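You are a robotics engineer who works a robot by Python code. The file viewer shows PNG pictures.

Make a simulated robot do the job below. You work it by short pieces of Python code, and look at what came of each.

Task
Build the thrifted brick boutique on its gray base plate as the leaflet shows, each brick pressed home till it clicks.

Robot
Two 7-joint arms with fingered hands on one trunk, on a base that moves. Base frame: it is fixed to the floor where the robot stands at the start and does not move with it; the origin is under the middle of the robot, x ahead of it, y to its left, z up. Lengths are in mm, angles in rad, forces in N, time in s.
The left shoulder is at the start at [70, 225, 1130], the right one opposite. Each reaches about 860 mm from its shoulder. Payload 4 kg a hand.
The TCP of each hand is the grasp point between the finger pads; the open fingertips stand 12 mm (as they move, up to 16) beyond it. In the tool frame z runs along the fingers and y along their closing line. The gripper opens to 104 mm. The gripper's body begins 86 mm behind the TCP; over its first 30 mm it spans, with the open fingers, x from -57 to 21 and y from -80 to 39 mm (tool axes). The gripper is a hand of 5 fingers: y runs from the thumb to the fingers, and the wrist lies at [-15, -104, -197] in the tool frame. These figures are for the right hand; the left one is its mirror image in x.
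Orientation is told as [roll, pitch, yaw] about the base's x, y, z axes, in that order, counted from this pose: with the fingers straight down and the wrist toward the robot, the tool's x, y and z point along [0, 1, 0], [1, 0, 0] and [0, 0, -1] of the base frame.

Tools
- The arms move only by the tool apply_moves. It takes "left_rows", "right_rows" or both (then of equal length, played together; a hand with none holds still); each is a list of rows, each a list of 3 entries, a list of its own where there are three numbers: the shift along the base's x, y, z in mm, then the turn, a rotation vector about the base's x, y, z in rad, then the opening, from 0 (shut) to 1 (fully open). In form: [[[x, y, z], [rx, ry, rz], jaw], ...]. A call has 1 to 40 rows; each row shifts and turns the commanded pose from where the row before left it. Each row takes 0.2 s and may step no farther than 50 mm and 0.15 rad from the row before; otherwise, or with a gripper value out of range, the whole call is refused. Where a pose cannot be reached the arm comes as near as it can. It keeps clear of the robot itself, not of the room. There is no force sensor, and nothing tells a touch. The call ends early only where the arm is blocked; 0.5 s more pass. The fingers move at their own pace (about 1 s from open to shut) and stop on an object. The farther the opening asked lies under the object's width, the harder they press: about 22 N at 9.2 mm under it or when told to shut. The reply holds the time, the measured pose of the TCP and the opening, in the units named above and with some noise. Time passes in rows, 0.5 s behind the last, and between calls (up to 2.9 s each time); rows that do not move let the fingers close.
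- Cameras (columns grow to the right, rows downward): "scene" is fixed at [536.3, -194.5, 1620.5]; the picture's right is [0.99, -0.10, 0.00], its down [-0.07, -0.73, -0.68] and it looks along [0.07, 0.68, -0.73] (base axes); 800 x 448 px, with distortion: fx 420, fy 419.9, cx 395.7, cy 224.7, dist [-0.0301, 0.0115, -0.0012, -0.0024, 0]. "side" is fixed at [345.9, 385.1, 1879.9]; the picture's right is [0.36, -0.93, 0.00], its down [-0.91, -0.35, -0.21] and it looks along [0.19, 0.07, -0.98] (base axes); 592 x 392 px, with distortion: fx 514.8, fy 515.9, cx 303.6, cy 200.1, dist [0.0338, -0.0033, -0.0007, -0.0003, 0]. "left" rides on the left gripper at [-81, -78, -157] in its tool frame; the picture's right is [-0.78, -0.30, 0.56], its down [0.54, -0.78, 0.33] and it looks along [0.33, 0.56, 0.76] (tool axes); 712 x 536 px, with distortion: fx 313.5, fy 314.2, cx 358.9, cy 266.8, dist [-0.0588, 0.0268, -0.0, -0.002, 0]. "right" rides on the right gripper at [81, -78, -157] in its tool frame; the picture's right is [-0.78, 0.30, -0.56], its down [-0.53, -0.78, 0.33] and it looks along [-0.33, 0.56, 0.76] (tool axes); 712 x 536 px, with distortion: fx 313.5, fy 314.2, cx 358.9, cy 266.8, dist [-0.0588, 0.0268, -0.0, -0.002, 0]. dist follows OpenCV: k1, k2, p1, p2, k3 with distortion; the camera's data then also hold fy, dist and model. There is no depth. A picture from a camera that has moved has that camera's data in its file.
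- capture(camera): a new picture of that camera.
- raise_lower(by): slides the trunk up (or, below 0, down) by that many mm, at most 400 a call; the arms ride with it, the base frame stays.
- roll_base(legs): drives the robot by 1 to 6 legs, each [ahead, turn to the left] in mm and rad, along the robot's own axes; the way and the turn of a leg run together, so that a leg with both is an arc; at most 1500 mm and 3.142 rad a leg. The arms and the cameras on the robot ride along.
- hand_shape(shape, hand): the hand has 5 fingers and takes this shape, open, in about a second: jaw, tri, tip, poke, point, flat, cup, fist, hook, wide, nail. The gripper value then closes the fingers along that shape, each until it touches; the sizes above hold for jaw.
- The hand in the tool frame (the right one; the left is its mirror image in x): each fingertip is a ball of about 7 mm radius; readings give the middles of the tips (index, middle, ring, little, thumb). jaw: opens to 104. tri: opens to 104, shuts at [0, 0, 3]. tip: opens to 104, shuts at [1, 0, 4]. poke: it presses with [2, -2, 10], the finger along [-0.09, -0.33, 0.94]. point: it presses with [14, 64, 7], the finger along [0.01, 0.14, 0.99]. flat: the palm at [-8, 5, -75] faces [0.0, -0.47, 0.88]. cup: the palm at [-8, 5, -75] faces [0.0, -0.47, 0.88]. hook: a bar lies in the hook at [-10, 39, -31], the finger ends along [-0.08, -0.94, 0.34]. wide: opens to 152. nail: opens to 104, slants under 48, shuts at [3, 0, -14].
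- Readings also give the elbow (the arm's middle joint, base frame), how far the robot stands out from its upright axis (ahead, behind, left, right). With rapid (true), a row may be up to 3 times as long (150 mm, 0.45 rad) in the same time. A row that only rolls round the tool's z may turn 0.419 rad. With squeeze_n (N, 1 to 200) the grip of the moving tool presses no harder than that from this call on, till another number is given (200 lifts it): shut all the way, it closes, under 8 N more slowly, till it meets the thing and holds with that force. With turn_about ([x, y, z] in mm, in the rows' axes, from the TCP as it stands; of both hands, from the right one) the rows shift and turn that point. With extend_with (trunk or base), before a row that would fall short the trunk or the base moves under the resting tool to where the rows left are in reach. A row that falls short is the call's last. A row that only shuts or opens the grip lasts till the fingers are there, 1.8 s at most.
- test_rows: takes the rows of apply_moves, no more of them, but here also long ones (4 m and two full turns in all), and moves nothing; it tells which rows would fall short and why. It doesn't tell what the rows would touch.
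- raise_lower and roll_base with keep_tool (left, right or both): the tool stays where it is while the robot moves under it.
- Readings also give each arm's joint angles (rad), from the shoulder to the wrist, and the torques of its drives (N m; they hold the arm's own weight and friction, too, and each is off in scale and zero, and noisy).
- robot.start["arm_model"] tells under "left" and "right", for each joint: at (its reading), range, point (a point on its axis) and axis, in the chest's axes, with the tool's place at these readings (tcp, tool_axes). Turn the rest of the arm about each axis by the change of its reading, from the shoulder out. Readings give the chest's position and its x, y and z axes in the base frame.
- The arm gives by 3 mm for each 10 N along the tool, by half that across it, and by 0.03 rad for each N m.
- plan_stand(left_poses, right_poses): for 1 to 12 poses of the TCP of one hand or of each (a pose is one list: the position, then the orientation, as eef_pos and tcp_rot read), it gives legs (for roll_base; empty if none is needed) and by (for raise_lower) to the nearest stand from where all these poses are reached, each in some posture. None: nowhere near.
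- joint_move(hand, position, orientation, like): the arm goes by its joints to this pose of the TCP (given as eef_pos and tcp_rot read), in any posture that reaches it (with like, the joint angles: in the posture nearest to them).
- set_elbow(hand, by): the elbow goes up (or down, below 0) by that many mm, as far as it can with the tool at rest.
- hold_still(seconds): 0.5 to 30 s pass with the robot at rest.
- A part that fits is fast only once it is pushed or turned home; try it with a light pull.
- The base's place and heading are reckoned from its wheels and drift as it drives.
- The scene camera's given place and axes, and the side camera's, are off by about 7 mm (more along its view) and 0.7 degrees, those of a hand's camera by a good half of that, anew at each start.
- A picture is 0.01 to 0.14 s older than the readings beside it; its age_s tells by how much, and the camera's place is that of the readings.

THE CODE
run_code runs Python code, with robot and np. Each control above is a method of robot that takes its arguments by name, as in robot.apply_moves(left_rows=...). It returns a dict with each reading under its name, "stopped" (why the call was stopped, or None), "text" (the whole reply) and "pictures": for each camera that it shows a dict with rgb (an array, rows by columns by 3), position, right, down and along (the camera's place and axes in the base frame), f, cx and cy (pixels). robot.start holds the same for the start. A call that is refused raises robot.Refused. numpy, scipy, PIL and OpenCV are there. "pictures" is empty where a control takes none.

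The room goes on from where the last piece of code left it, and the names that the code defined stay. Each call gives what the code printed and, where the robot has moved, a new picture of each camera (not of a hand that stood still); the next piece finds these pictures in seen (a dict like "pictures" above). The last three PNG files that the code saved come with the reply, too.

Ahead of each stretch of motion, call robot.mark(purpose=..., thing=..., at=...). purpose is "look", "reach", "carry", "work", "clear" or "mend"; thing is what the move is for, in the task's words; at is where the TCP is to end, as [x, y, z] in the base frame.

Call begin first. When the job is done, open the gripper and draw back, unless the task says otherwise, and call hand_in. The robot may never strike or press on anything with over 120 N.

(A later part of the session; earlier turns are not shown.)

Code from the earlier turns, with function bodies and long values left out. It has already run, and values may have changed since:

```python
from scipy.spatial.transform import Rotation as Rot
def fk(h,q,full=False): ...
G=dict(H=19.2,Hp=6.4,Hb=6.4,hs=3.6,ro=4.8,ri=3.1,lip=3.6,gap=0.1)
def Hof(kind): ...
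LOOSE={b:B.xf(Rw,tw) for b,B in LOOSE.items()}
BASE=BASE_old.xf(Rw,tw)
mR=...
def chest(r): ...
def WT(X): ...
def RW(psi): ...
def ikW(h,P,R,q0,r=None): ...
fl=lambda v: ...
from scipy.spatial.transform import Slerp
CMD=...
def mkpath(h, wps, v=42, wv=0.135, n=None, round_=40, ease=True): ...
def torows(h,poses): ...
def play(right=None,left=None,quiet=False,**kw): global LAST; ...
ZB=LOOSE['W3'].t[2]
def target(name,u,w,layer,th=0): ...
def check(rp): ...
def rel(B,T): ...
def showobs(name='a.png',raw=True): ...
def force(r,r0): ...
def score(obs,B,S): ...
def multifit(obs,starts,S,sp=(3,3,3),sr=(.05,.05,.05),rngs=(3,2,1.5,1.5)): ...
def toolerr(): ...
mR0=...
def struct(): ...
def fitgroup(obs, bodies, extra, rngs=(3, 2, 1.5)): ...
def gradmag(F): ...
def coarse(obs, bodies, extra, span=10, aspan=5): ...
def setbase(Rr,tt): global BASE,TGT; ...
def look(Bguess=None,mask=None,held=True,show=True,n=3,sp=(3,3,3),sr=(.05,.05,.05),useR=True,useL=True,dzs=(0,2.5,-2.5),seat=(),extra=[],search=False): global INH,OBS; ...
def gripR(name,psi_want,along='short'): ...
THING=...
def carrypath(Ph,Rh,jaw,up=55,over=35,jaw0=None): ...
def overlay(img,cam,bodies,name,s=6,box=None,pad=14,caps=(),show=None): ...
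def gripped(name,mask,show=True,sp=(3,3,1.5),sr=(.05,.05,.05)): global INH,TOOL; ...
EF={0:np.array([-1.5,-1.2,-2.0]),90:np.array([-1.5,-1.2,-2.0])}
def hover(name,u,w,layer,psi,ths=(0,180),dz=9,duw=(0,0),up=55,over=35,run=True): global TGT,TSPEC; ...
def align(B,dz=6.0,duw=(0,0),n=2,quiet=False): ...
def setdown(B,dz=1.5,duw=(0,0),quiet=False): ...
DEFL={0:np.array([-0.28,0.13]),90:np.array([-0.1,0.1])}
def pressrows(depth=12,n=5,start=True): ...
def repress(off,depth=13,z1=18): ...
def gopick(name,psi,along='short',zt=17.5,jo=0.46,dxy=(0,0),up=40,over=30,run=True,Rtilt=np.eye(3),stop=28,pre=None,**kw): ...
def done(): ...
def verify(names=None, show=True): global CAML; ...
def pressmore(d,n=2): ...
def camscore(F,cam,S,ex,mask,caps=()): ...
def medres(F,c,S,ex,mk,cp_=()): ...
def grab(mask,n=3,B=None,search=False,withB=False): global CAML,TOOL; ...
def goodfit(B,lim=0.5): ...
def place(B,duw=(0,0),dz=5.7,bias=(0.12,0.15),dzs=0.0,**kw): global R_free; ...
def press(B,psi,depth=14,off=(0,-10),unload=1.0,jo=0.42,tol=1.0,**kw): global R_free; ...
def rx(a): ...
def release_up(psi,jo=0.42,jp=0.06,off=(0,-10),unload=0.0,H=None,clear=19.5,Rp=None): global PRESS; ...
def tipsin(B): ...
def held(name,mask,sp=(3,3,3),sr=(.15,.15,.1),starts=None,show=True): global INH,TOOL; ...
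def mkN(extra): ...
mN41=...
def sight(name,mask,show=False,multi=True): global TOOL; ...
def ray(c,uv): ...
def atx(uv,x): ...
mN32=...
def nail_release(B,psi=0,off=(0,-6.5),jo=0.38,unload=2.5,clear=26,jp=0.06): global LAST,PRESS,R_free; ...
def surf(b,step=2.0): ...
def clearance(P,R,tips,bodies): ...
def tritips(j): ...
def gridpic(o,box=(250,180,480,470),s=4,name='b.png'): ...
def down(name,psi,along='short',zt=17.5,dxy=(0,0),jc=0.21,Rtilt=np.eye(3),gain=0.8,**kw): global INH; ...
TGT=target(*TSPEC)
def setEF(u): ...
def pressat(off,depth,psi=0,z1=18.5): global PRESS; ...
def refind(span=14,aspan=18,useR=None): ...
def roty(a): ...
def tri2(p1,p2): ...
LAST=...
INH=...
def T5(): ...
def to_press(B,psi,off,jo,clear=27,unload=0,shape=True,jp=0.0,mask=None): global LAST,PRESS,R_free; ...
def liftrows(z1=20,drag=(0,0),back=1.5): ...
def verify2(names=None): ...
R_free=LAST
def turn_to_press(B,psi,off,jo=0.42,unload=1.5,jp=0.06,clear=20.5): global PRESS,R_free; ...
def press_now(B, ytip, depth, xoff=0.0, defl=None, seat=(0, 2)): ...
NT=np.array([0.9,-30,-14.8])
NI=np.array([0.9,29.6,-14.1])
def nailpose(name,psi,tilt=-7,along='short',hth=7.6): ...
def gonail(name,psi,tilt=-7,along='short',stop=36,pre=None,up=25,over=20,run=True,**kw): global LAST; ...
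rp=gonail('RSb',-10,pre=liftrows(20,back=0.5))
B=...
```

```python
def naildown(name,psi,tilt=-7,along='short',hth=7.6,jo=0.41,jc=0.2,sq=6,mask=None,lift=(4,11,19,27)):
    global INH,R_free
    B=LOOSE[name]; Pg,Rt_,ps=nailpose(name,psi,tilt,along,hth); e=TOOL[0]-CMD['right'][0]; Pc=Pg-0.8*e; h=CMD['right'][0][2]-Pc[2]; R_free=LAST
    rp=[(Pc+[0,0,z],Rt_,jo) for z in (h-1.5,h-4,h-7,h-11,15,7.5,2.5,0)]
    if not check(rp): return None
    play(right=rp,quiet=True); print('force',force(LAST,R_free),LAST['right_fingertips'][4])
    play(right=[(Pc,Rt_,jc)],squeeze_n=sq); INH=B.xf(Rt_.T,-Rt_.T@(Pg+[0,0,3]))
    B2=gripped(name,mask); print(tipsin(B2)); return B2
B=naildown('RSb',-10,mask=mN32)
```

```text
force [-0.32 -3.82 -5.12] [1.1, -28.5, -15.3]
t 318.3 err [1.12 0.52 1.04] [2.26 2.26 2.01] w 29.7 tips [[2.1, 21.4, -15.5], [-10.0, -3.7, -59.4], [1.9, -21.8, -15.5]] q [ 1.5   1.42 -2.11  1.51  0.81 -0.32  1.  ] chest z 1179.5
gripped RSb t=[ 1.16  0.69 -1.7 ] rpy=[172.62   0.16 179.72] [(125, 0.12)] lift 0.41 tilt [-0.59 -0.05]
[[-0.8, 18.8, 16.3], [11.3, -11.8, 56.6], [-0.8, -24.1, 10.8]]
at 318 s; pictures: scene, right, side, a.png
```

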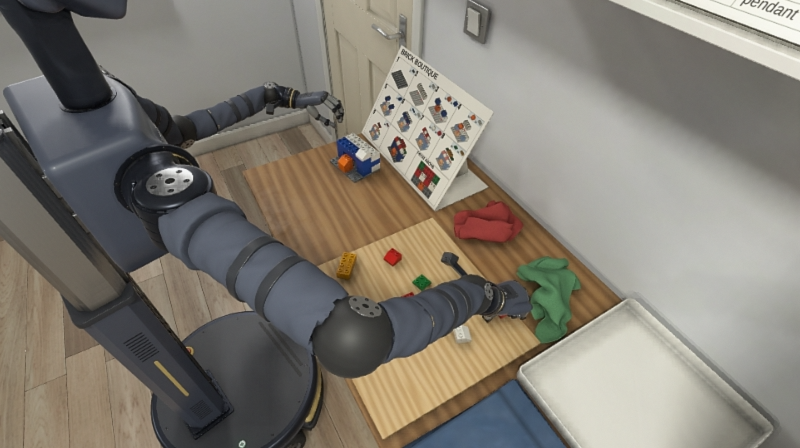

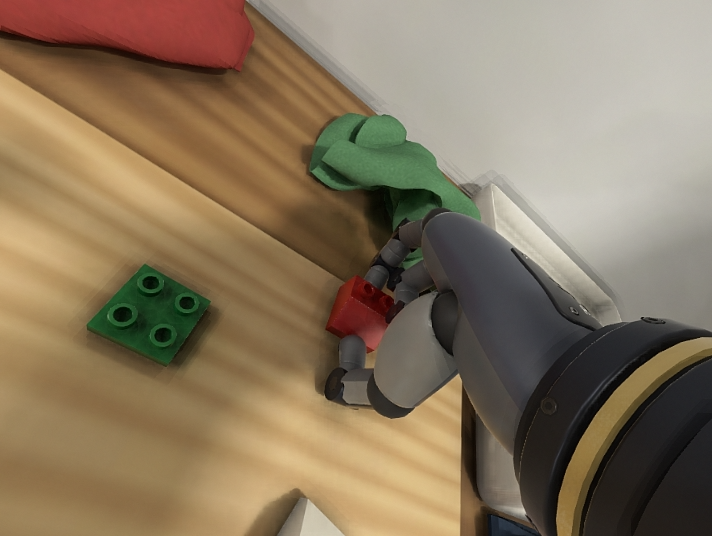

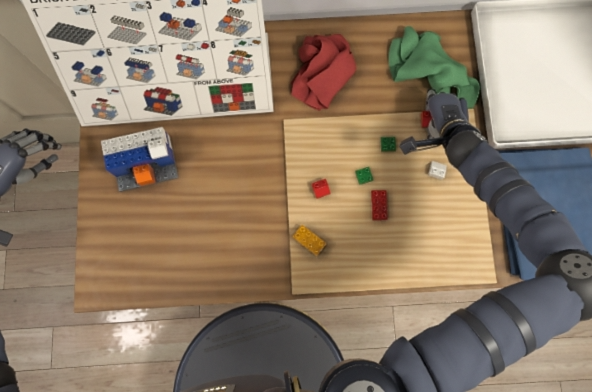

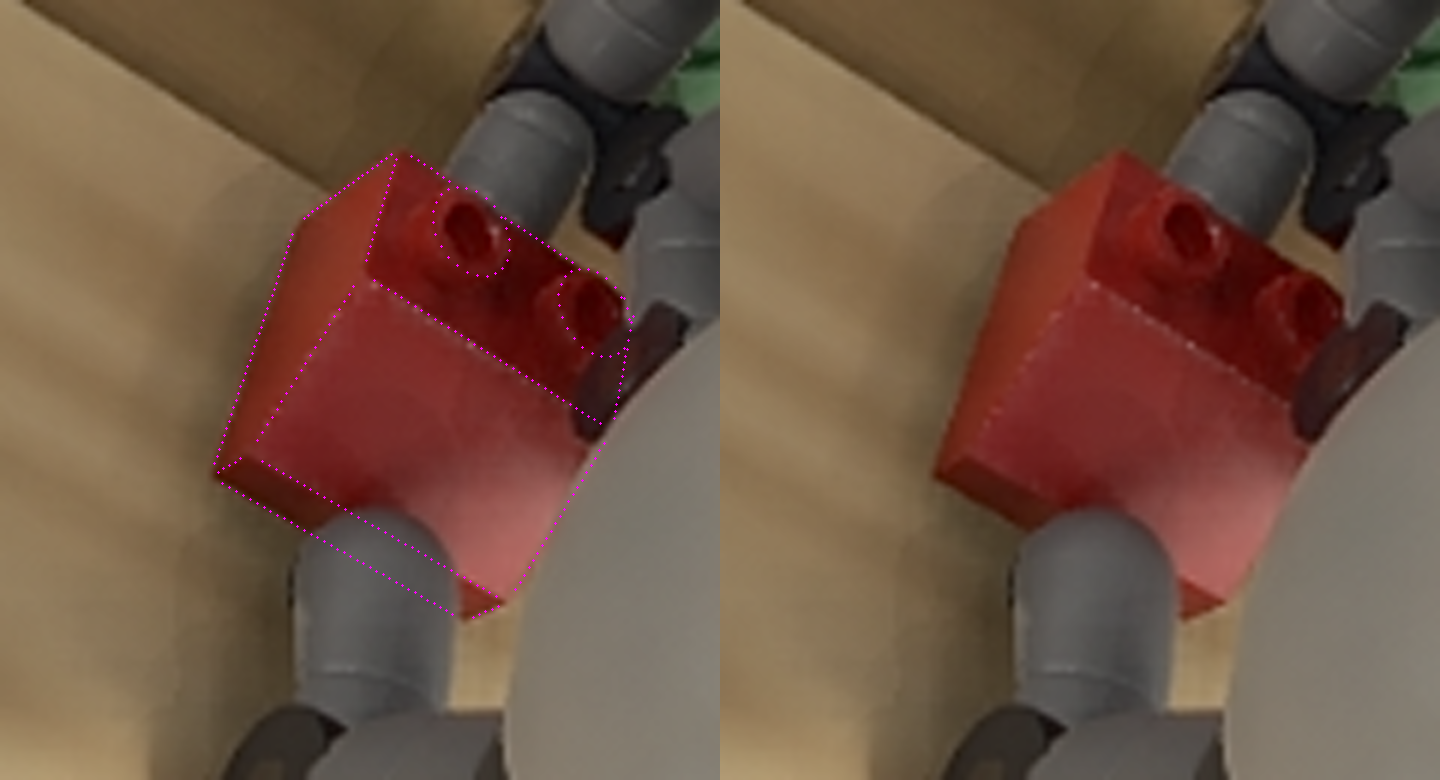

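```python
def naillift(name,tgt,mask):
    P,R,j=CMD['right']; robot.mark(purpose='carry',thing=THING[name],at=fl(target(name,*tgt).t))
    play(right=[(P+[0,0,z],R,j) for z in (4,11,19,27)]); return held(name,mask)
B=naillift('RSb',(16,0,3,0),mN32); MASK=mN32
if B.t[2]-ZB>18 and abs(B.ang()[0])<9 and goodfit(B):
    INH.t=INH.t+np.array([0.9,-0.6,-1.0]); EF[0]=np.array([0.8,1.5,-1.6])
    rp=hover('RSb',16,0,3,0,ths=(0,),dz=9,duw=(-5,0),up=35,over=36)
    R_free=LAST; B=look(); print(tipsin(B))
```

```text
t 319.5 err [-0.58  0.42 -0.26] [3.69 3.97 2.25] w 28.0 tips [[3.1, 20.5, -15.0], [-10.0, -3.7, -59.4], [2.1, -22.3, -14.7]] q [ 1.57  1.47 -2.09  1.56  0.93 -0.38  0.85] chest z 1179.0
held RSb t=[1.34 0.43 0.02] rpy=[177.49  -0.19 178.43] [(125, 0.13)] lift 23.36 tilt [4.2  0.07] tips [[-1.3, 19.4, 15.9], [11.0, -7.0, 59.2], [-1.4, -23.3, 13.7]]
('RSb', 16, 0, 3, 0) rot from nominal 3.0 rows 20
t 325.6 err [ 1.7   1.37 -0.53] [2.84 2.98 7.63] w 27.8 tips [[3.1, 20.5, -15.0], [-10.0, -3.7, -59.4], [2.1, -22.3, -14.7]] q [ 1.52  0.13 -1.86  1.48  0.81 -1.24  1.65] chest z 1181.0
plate moved [0.67 0.09] -0.01 fitR (1629, 0.34) fitL (1646, 0.35)
RSb off uwz [-5.36 -0.53 10.16] rot [ 1.47 -0.47  0.1 ] fit [(125, 0.2), (175, 0.38)] | tool-cmd [ 0.91  1.48 -1.25] [ 0.08 -0.    0.34] inh [ 2.03 -0.53 -1.81] [178.88   0.3  178.67]
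[[-0.5, 20.8, 13.6], [12.3, -4.6, 57.4], [-0.5, -22.0, 12.5]]
at 326 s; pictures: scene, right, side, a.png
```

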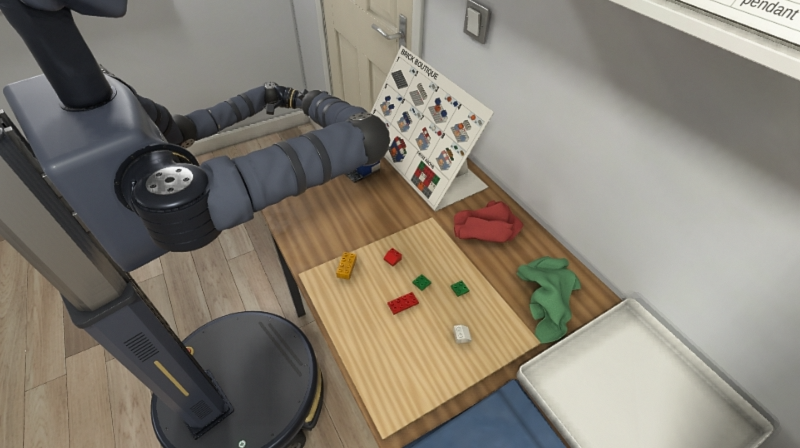

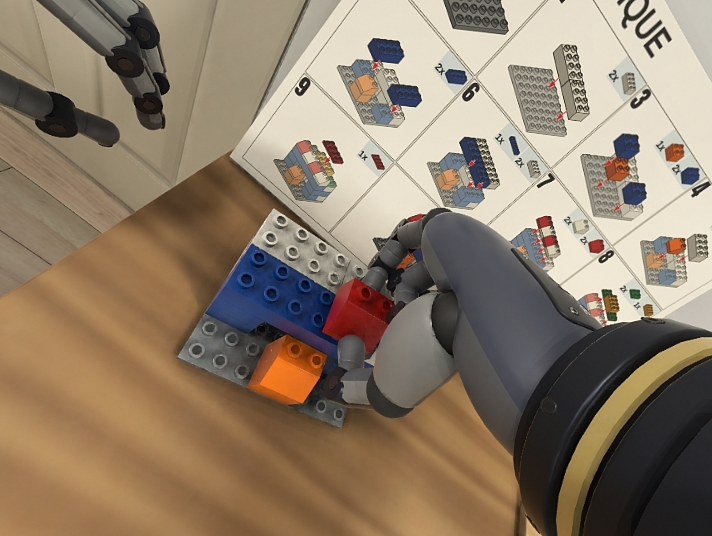

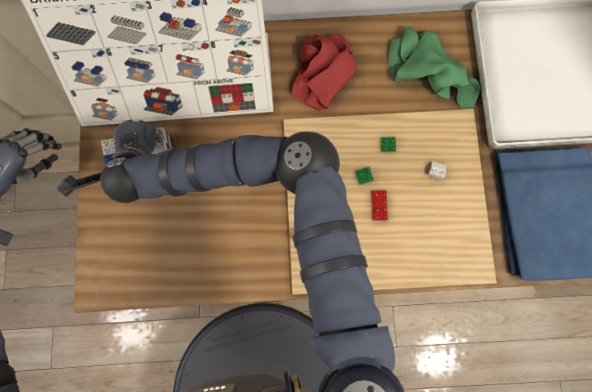

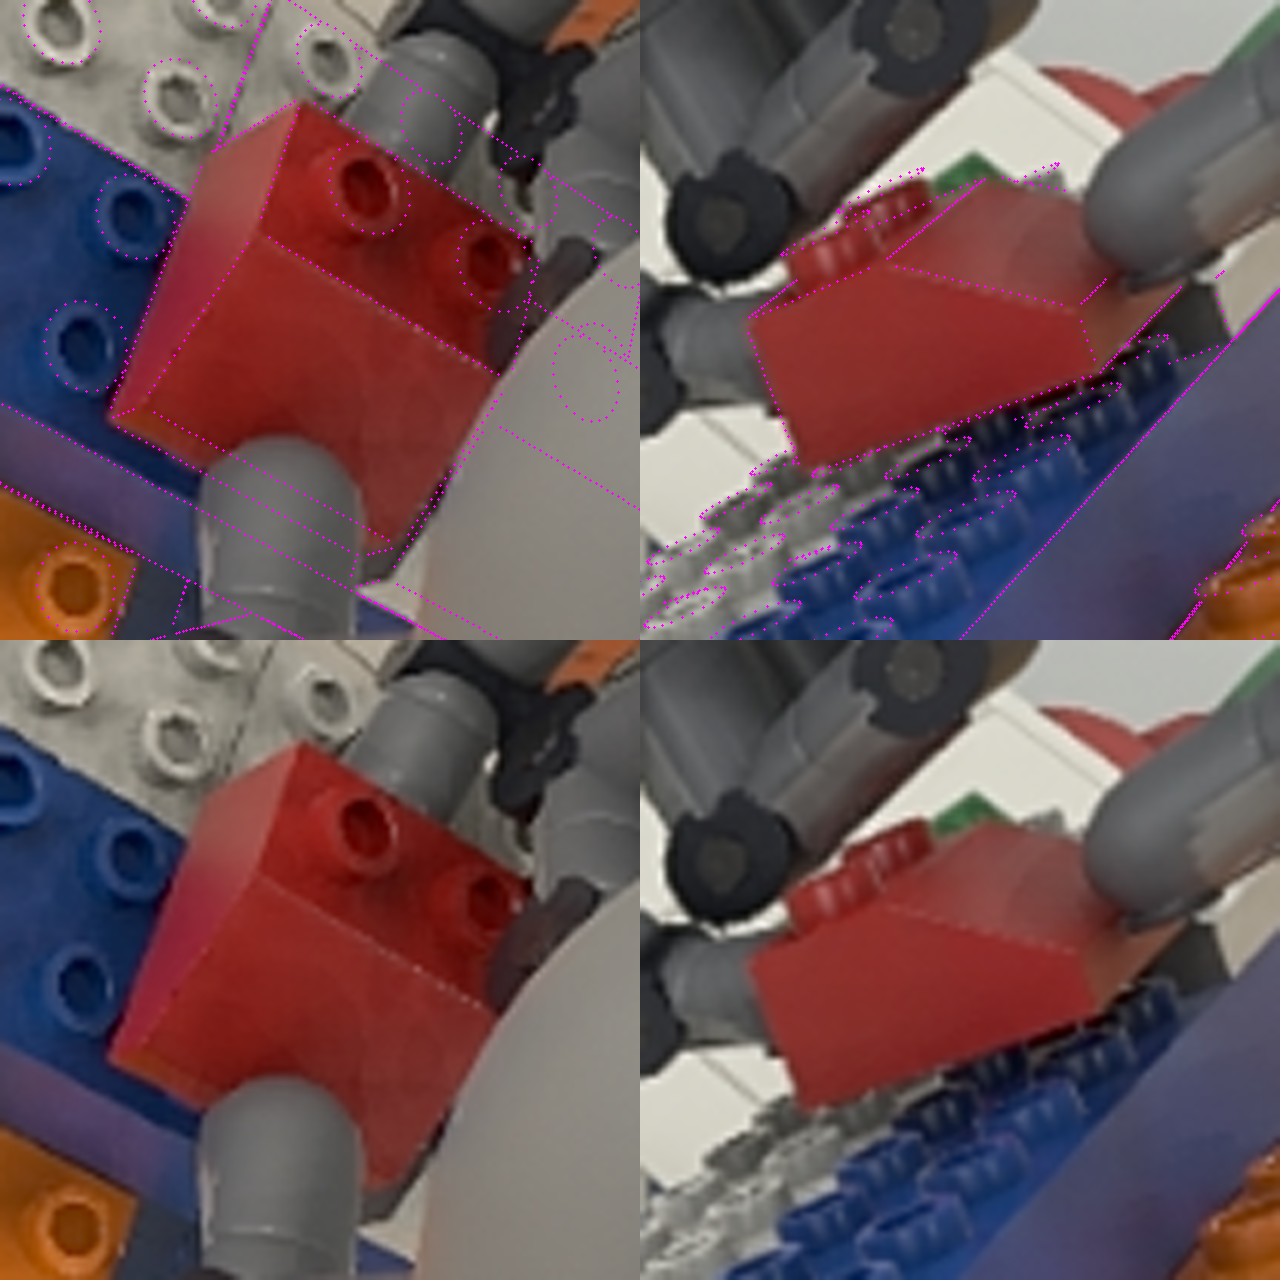

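```python
align(B,5.8,(0.0,0.15),n=3,quiet=True); R_free=LAST; B=look(show=False); d,a=rel(B,TGT)
if np.abs(d[:2]).max()<1.8 and goodfit(B):
    setdown(B,1.8,(0.05,0.1)); print('force',force(LAST,R_free)); B=look(seat=(4,))
```

```text
plate moved [-0.29 -0.15] 0.00 fitR (1691, 0.29) fitL (1598, 0.36)
RSb off uwz [ 0.08 -0.06  4.77] rot [-0.14 -0.18  0.88] fit [(125, 0.22), (185, 0.27)] | tool-cmd [ 0.45  0.64 -1.83] [-0.07 -0.17  0.46] inh [ 1.79 -0.05 -1.35] [178.89   0.29 177.9 ]
t 327.2 err [0.48 0.42 0.64] [-3.59  0.36  3.86] w 27.1 tips [[2.9, 20.0, -13.3], [-10.0, -3.7, -59.4], [2.1, -22.3, -14.7]] q [ 1.51  0.13 -1.87  1.46  0.84 -1.23  1.65] chest z 1181.7
force [-0.3   0.91 -1.98]
plate moved [-0.16  0.49] 0.10 fitR (1693, 0.34) fitL (1590, 0.37)
RSb off uwz [ 0.16 -0.08  3.58] rot [ 0.1   0.02 -0.55] fit [(122, 0.22), (184, 0.29)] | tool-cmd [ 0.46  1.   -0.12] [-0.19 -0.41  0.31] inh [ 1.83 -0.08 -1.43] [179.1    0.04 178.2 ]
at 327 s; pictures: scene, right, side, a.png
```

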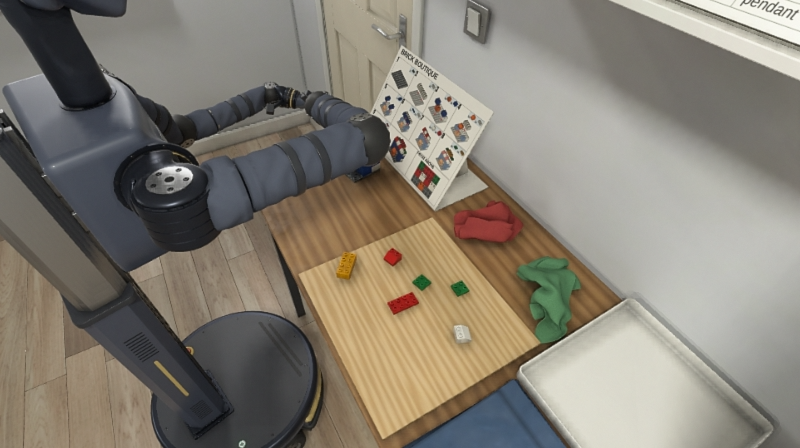

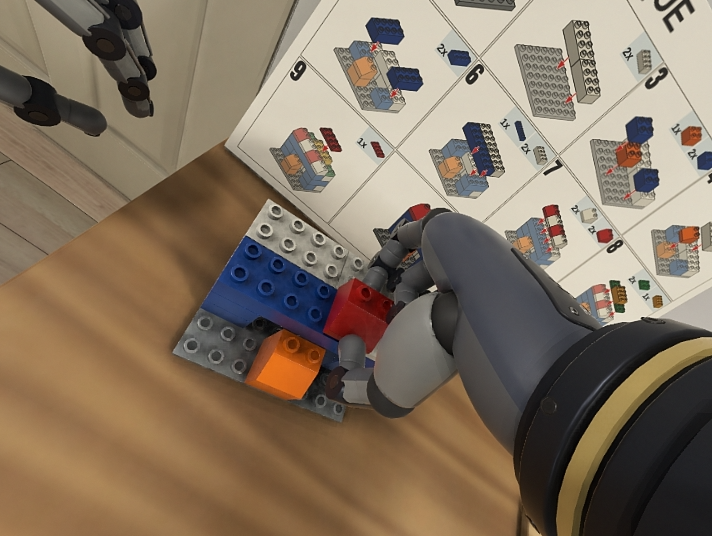

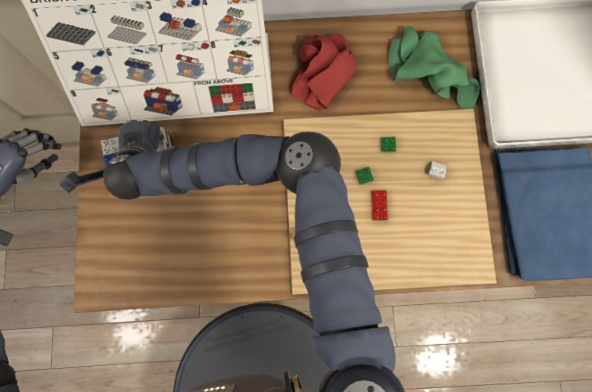

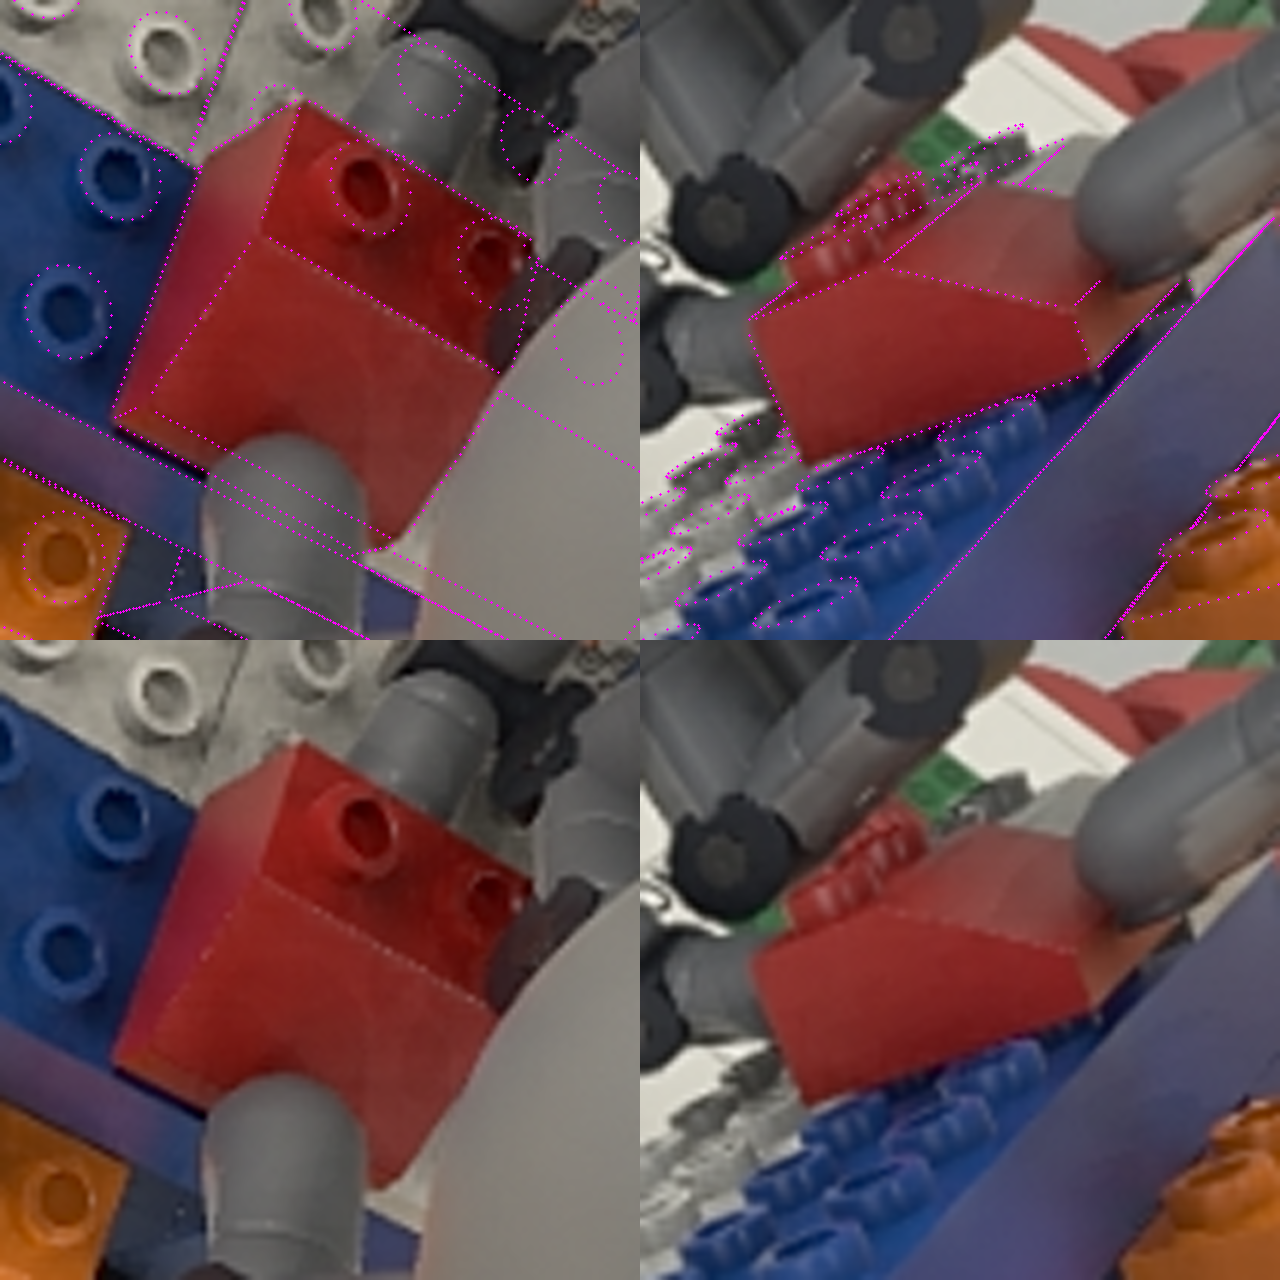

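```python
def ok_nested(B,tol=1.0):
    d,a=rel(B,TGT); return np.abs(d[:2]).max()<tol and abs(a[2])<2 and d[2]<4.2 and np.abs(a[:2]).max()<3
B=nail_release(B,off=(0,-4.5),unload=1.4,jo=0.38); print(tipsin(TGT))
if ok_nested(B): B=press_now(B,6.0,16,defl=(-0.28,0.08))
```

```text
t 331.9 err [ 0.46  0.74 -0.79] [-0.81 -0.59  3.36] w 8.0 tips [[8.5, 11.1, 3.8], [-8.8, 10.5, 3.5], [-0.4, -14.0, 3.1]] q [ 1.58  0.16 -1.82  1.52  0.93 -1.26  1.57] chest z 1181.5
plate moved [ 0.44 -1.08] -0.18 fitR (1905, 0.26) fitL (1666, 0.36)
RSb off uwz [0.34 0.15 3.32] rot [ 0.31  0.17 -0.05] fit [(112, 0.1), (223, 0.22)] | tool-cmd [ 1.14  1.05 -1.89] [ 0.05 -0.19  0.26]
[[-8.7, 7.2, 39.2], [8.6, 6.7, 39.5], [0.4, -17.8, 39.9]]
t 333.6 err [ 1.1   6.1  15.21] [ 24.   -15.91   6.5 ] w 7.1 tips [[9.1, 9.3, 3.2], [-8.9, 8.3, 2.7], [0.1, -10.9, 3.3]] q [ 1.55  0.17 -1.83  1.52  0.87 -1.24  1.59] chest z 1182.5
force [  5.62  -5.56 -24.92]
plate moved [-0.97  0.87] 0.04 fitR (1640, 0.27) fitL (1612, 0.37)
RSb off uwz [ 0.57  0.2  -0.05] rot [ 0.11 -0.97 -0.18] fit [(75, 0.13), (146, 0.28)] | tool-cmd [-4.89  5.47 13.83] [1.51 0.5  0.49]
tool-top [-0.99  2.98 10.72] [[-9.4, 6.6, 31.6], [8.6, 5.8, 32.0], [-0.2, -13.5, 30.9]]
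at 334 s; pictures: scene, right, side, a.png
```

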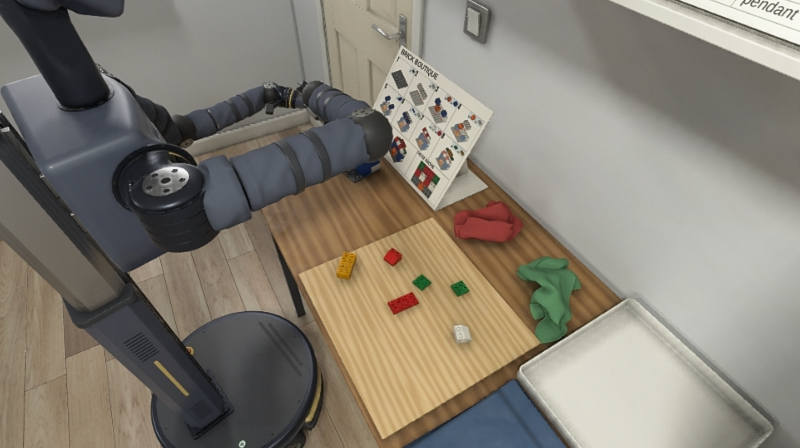

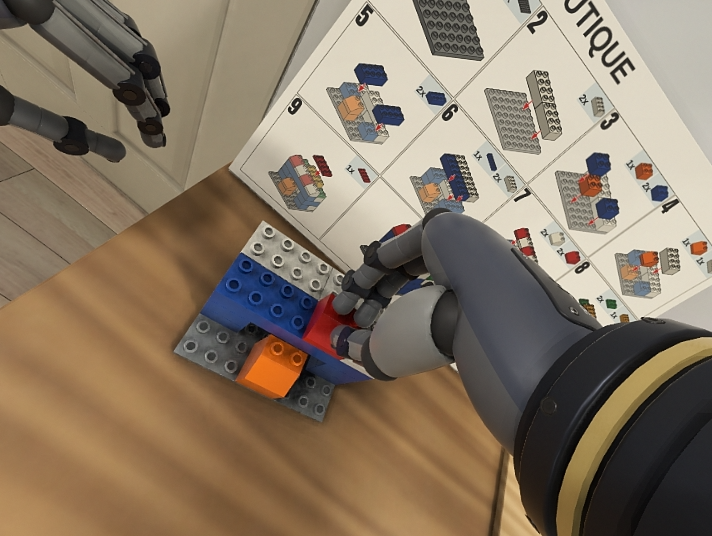

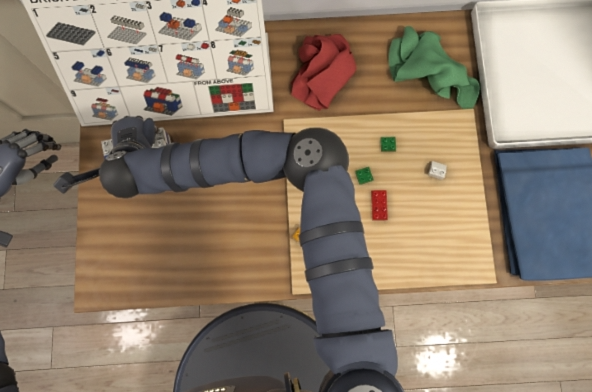

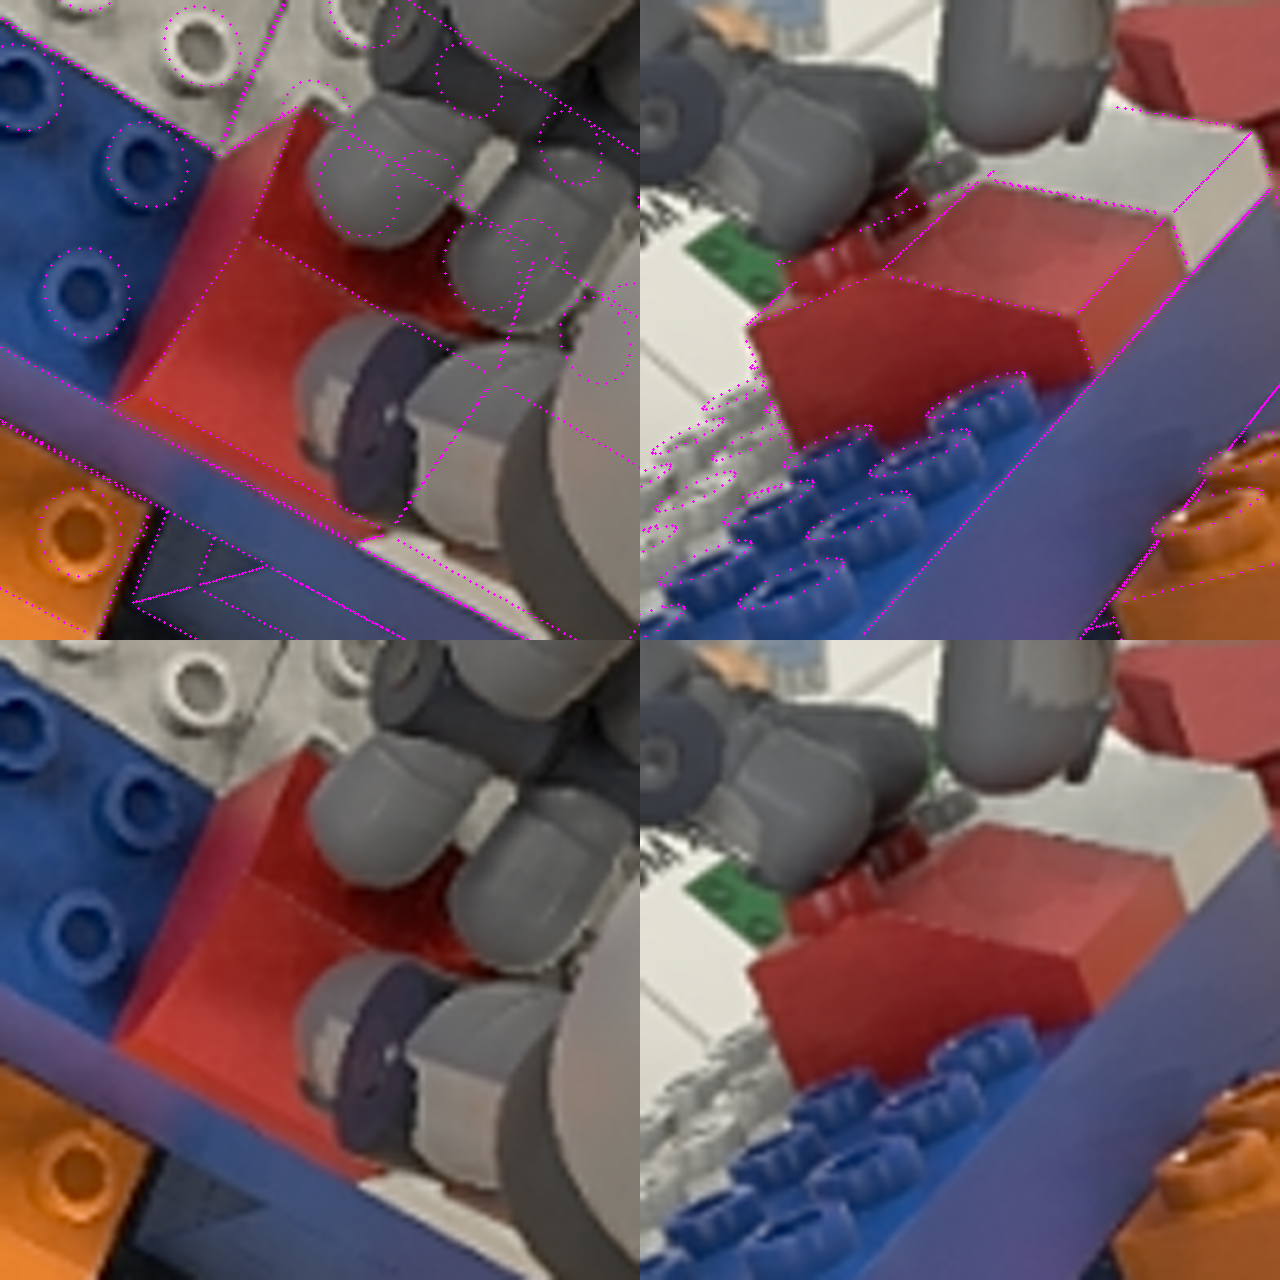

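```python
done()
rp=gonail('WSa',147,pre=liftrows(20,back=0.5),run=False)
if rp:
    Pg,Rt_,ps=nailpose('WSa',147); rp2=rp+[(Pg+[0,0,z],Rt_,0.41) for z in (20,0)]; print(robot.test_rows(right_rows=torows('right',rp2))['text'][:600])
    q=np.array(LAST['right_joint angles'])
    for i,(P,R,j) in enumerate(rp2):
        r=ikW('right',P,R,q); q=r[0] if isinstance(r,tuple) else r
        if i%3==0 or i==len(rp2)-1:
            c_,Rc=chest(LAST); p,R_,pts,_=fk('right',q,True); print(i,np.round(q,2),'wrist',WT(Rc@pts[5]+c_).round(),'elbow',WT(Rc@pts[3]+c_).round(),'cam',WT(P+R@[81,-78,-157]).round())
```

```text
WSa psi 147.5 rows 32
every row is in reach
right fingertips at the last pose, as now bent (base frame): [[715.0, 222.0, 802.0], [714.0, 240.0, 802.0], [736.0, 257.0, 857.0], [737.0, 268.0, 864.0], [734.0, 232.0, 799.0]]
0 [ 1.42  0.19 -1.68  1.51  0.78 -1.33  1.5 ] wrist [  35. -112. 1084.] elbow [ 331. -192. 1132.] cam [ -61.  -86. 1043.]
3 [ 1.44  0.18 -1.68  1.51  0.8  -1.34  1.5 ] wrist [  32. -112. 1094.] elbow [ 329. -190. 1139.] cam [ -64.  -86. 1054.]
6 [ 1.47  0.18 -1.69  1.52  0.83 -1.34  1.5 ] wrist [  31. -112. 1105.] elbow [ 328. -189. 1150.] cam [ -65.  -85. 1065.]
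9 [ 1.47  0.44 -1.61  1.75  0.87 -1.21  1.21] wrist [ 115. -119. 1129.] elbow [ 412. -207. 1152.] cam [  15. -119. 1090.]
12 [ 1.32  0.8  -1.43  1.91  1.08 -0.99  0.57] wrist [ 243. -121. 1127.] elbow [ 514. -272. 1125.] cam [ 149. -158. 1090.]
15 [ 1.18  1.04 -1.26  1.86  1.6  -0.94 -0.28] wrist [ 359. -110. 1124.] elbow [ 570. -338. 1120.] cam [ 285. -179. 1089.]
18 [ 1.05  1.15 -1.09  1.67  1.99 -1.22 -1.02] wrist [ 460.  -91. 1121.] elbow [ 590. -373. 1117.] cam [ 416. -184. 1087.]
21 [ 1.25  1.21 -1.34  1.42  2.21 -1.54 -1.6 ] wrist [ 543.  -73. 1119.] elbow [ 597. -377. 1145.] cam [ 537. -174. 1085.]
24 [ 1.59  1.17 -1.83  1.16  2.28 -1.82 -2.17] wrist [ 611.  -59. 1117.] elbow [ 592. -362. 1181.] cam [ 642. -156. 1082.]
27 [ 1.52  1.09 -1.96  0.9   2.14 -1.93 -2.71] wrist [ 655.  -56. 1066.] elbow [ 578. -339. 1167.] cam [ 714. -138. 1029.]
30 [ 1.37  1.03 -1.87  0.78  2.06 -1.91 -2.85] wrist [ 662.  -56. 1025.] elbow [ 568. -329. 1140.] cam [ 726. -134.  989.]
33 [ 1.23  0.97 -1.76  0.67  2.01 -1.89 -2.9 ] wrist [662. -56. 987.] elbow [ 555. -319. 1113.] cam [ 726. -134.  951.]
at 334 s; pictures: scene, side
```

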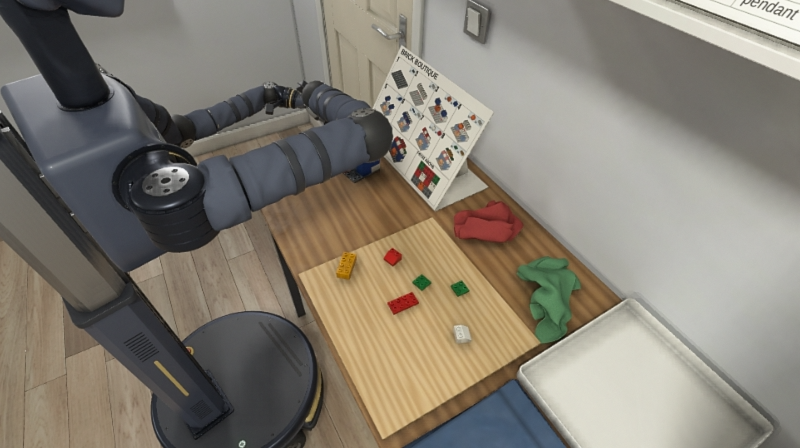

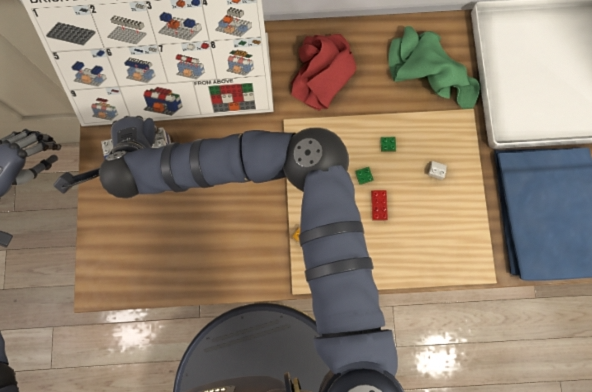

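```python
rp=gonail('WSa',147,pre=liftrows(20,back=0.5))
if rp:
    verify2(); B=sight('WSa',mR|mN41,show=True)
```

```text
WSa psi 147.5 rows 32
t 340.3 err [ 1.13  1.6  -0.66] [ 1.25 -4.1   7.68] w 89.1 tips [[9.0, 50.8, 4.5], [-8.5, 51.3, 3.8], [-0.5, -52.3, 3.2]] q [ 1.34  1.04 -1.8   0.79  2.02 -1.92 -2.84] chest z 1181.2
[[1.3, 56.8, 2.7], [-9.5, -3.1, -42.2], [-24.4, -6.8, -55.5], [-36.0, -8.4, -62.1], [-0.4, -58.5, 1.7]]
moved [ 0.58 -1.38] -0.03 (1837, 0.37) drift [3.94 3.17] 8.6
verify RSb dz 0.02 tilt [-0.2  -0.08] [(199, 0.29)] plate moved [0.01 0.  ] -0.0
WSa shift [-0.06  0.01 -0.  ] 0.12 [(219, 0.13)] tool-cmd [ 4.1   1.61 -0.99]
at 341 s; pictures: scene, right, side, v.png, a.png
```

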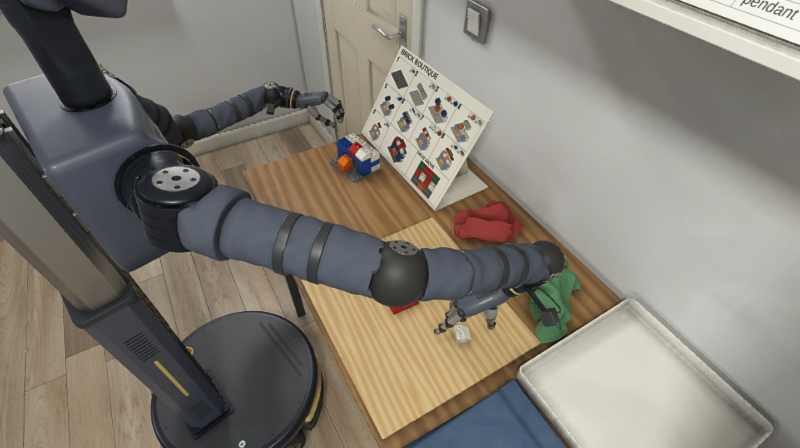

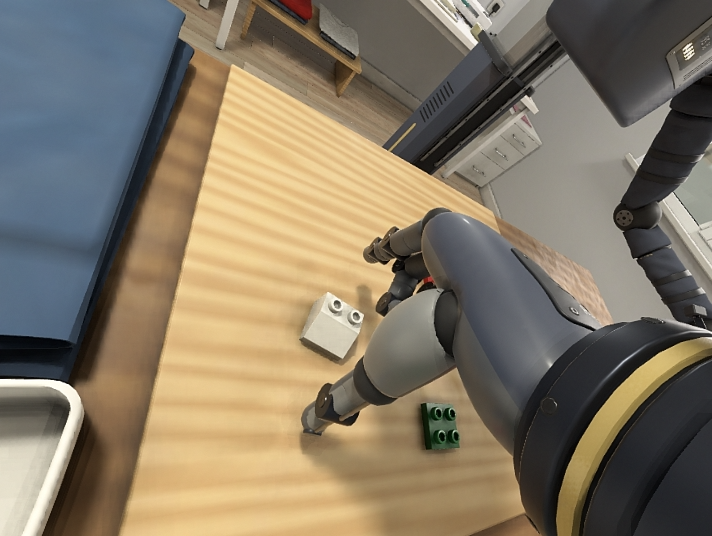

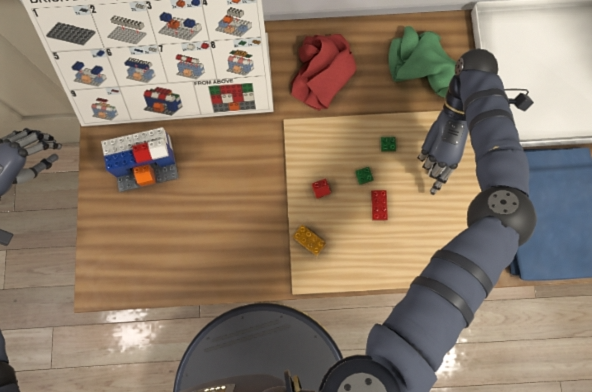

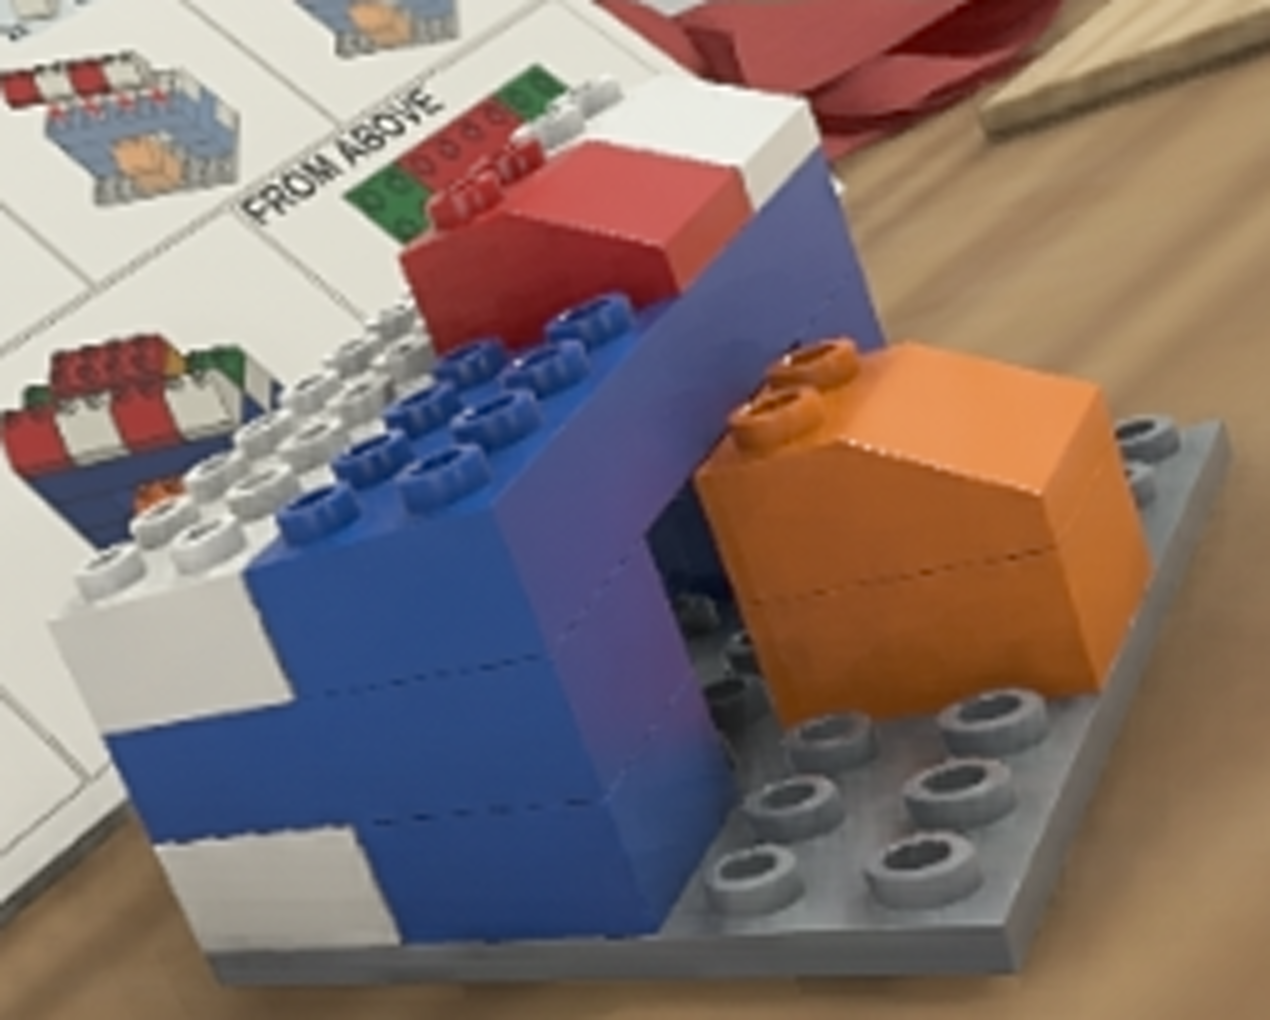

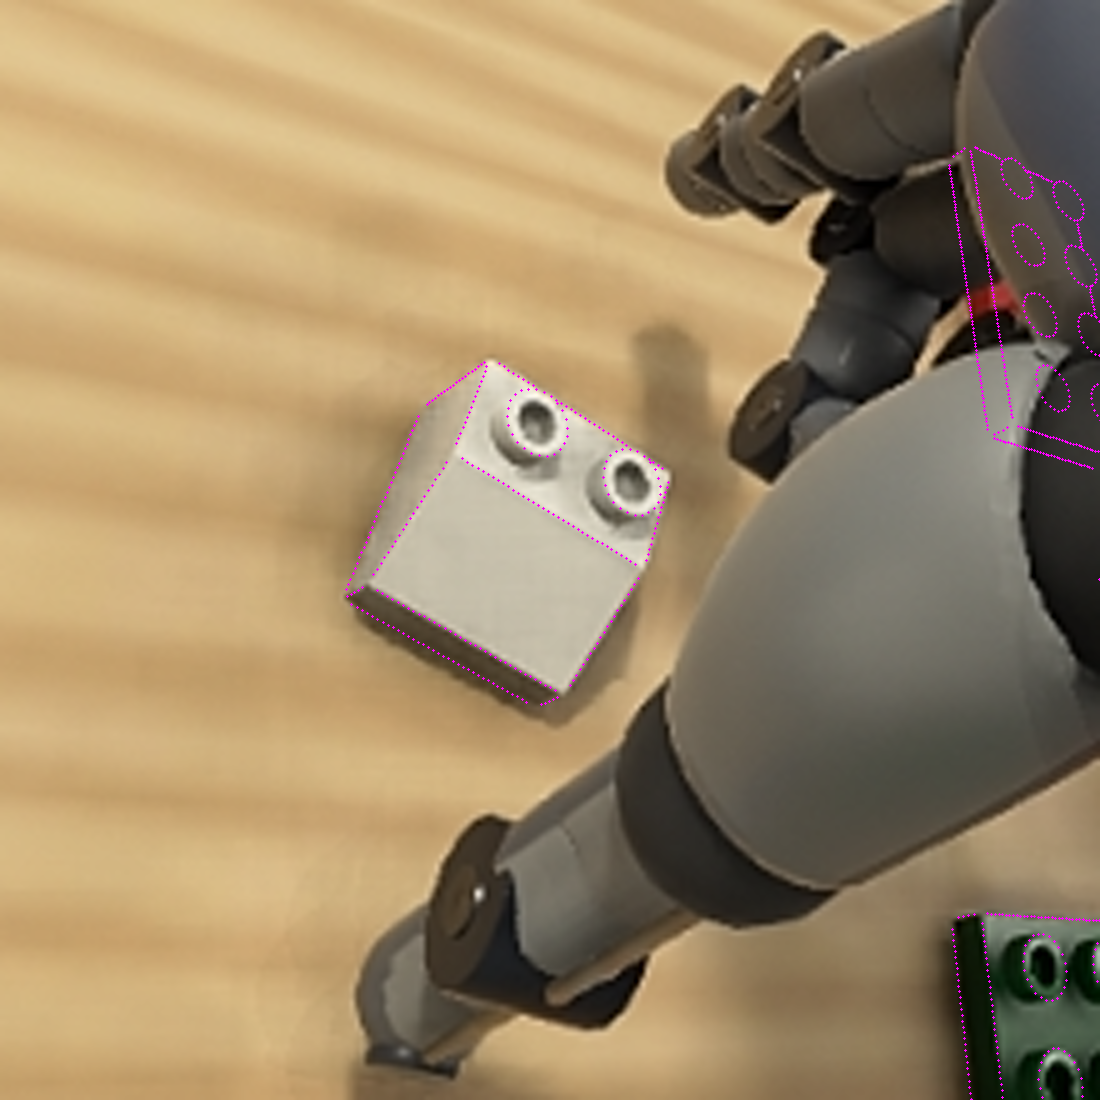

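```python
B=naildown('WSa',147,mask=mN32,hth=7.9)
```

```text
force [ 0.97  0.68 -7.06] [0.4, -28.6, -14.7]
t 344.6 err [2.76 3.19 0.85] [-0.54 -7.22  4.76] w 29.1 tips [[2.1, 20.9, -13.7], [-9.2, -3.3, -56.4], [2.3, -21.5, -15.5]] q [ 1.26  1.   -1.79  0.72  2.03 -1.87 -2.88] chest z 1180.5
gripped WSa t=[ 0.73  0.55 -0.96] rpy=[ 173.14    0.99 -179.8 ] [(125, 0.16)] lift -1.08 tilt [-0.04 -0.95]
[[-1.2, 18.7, 15.1], [10.9, -10.4, 54.4], [-1.2, -23.6, 11.8]]
at 345 s; pictures: scene, right, side, a.png
```

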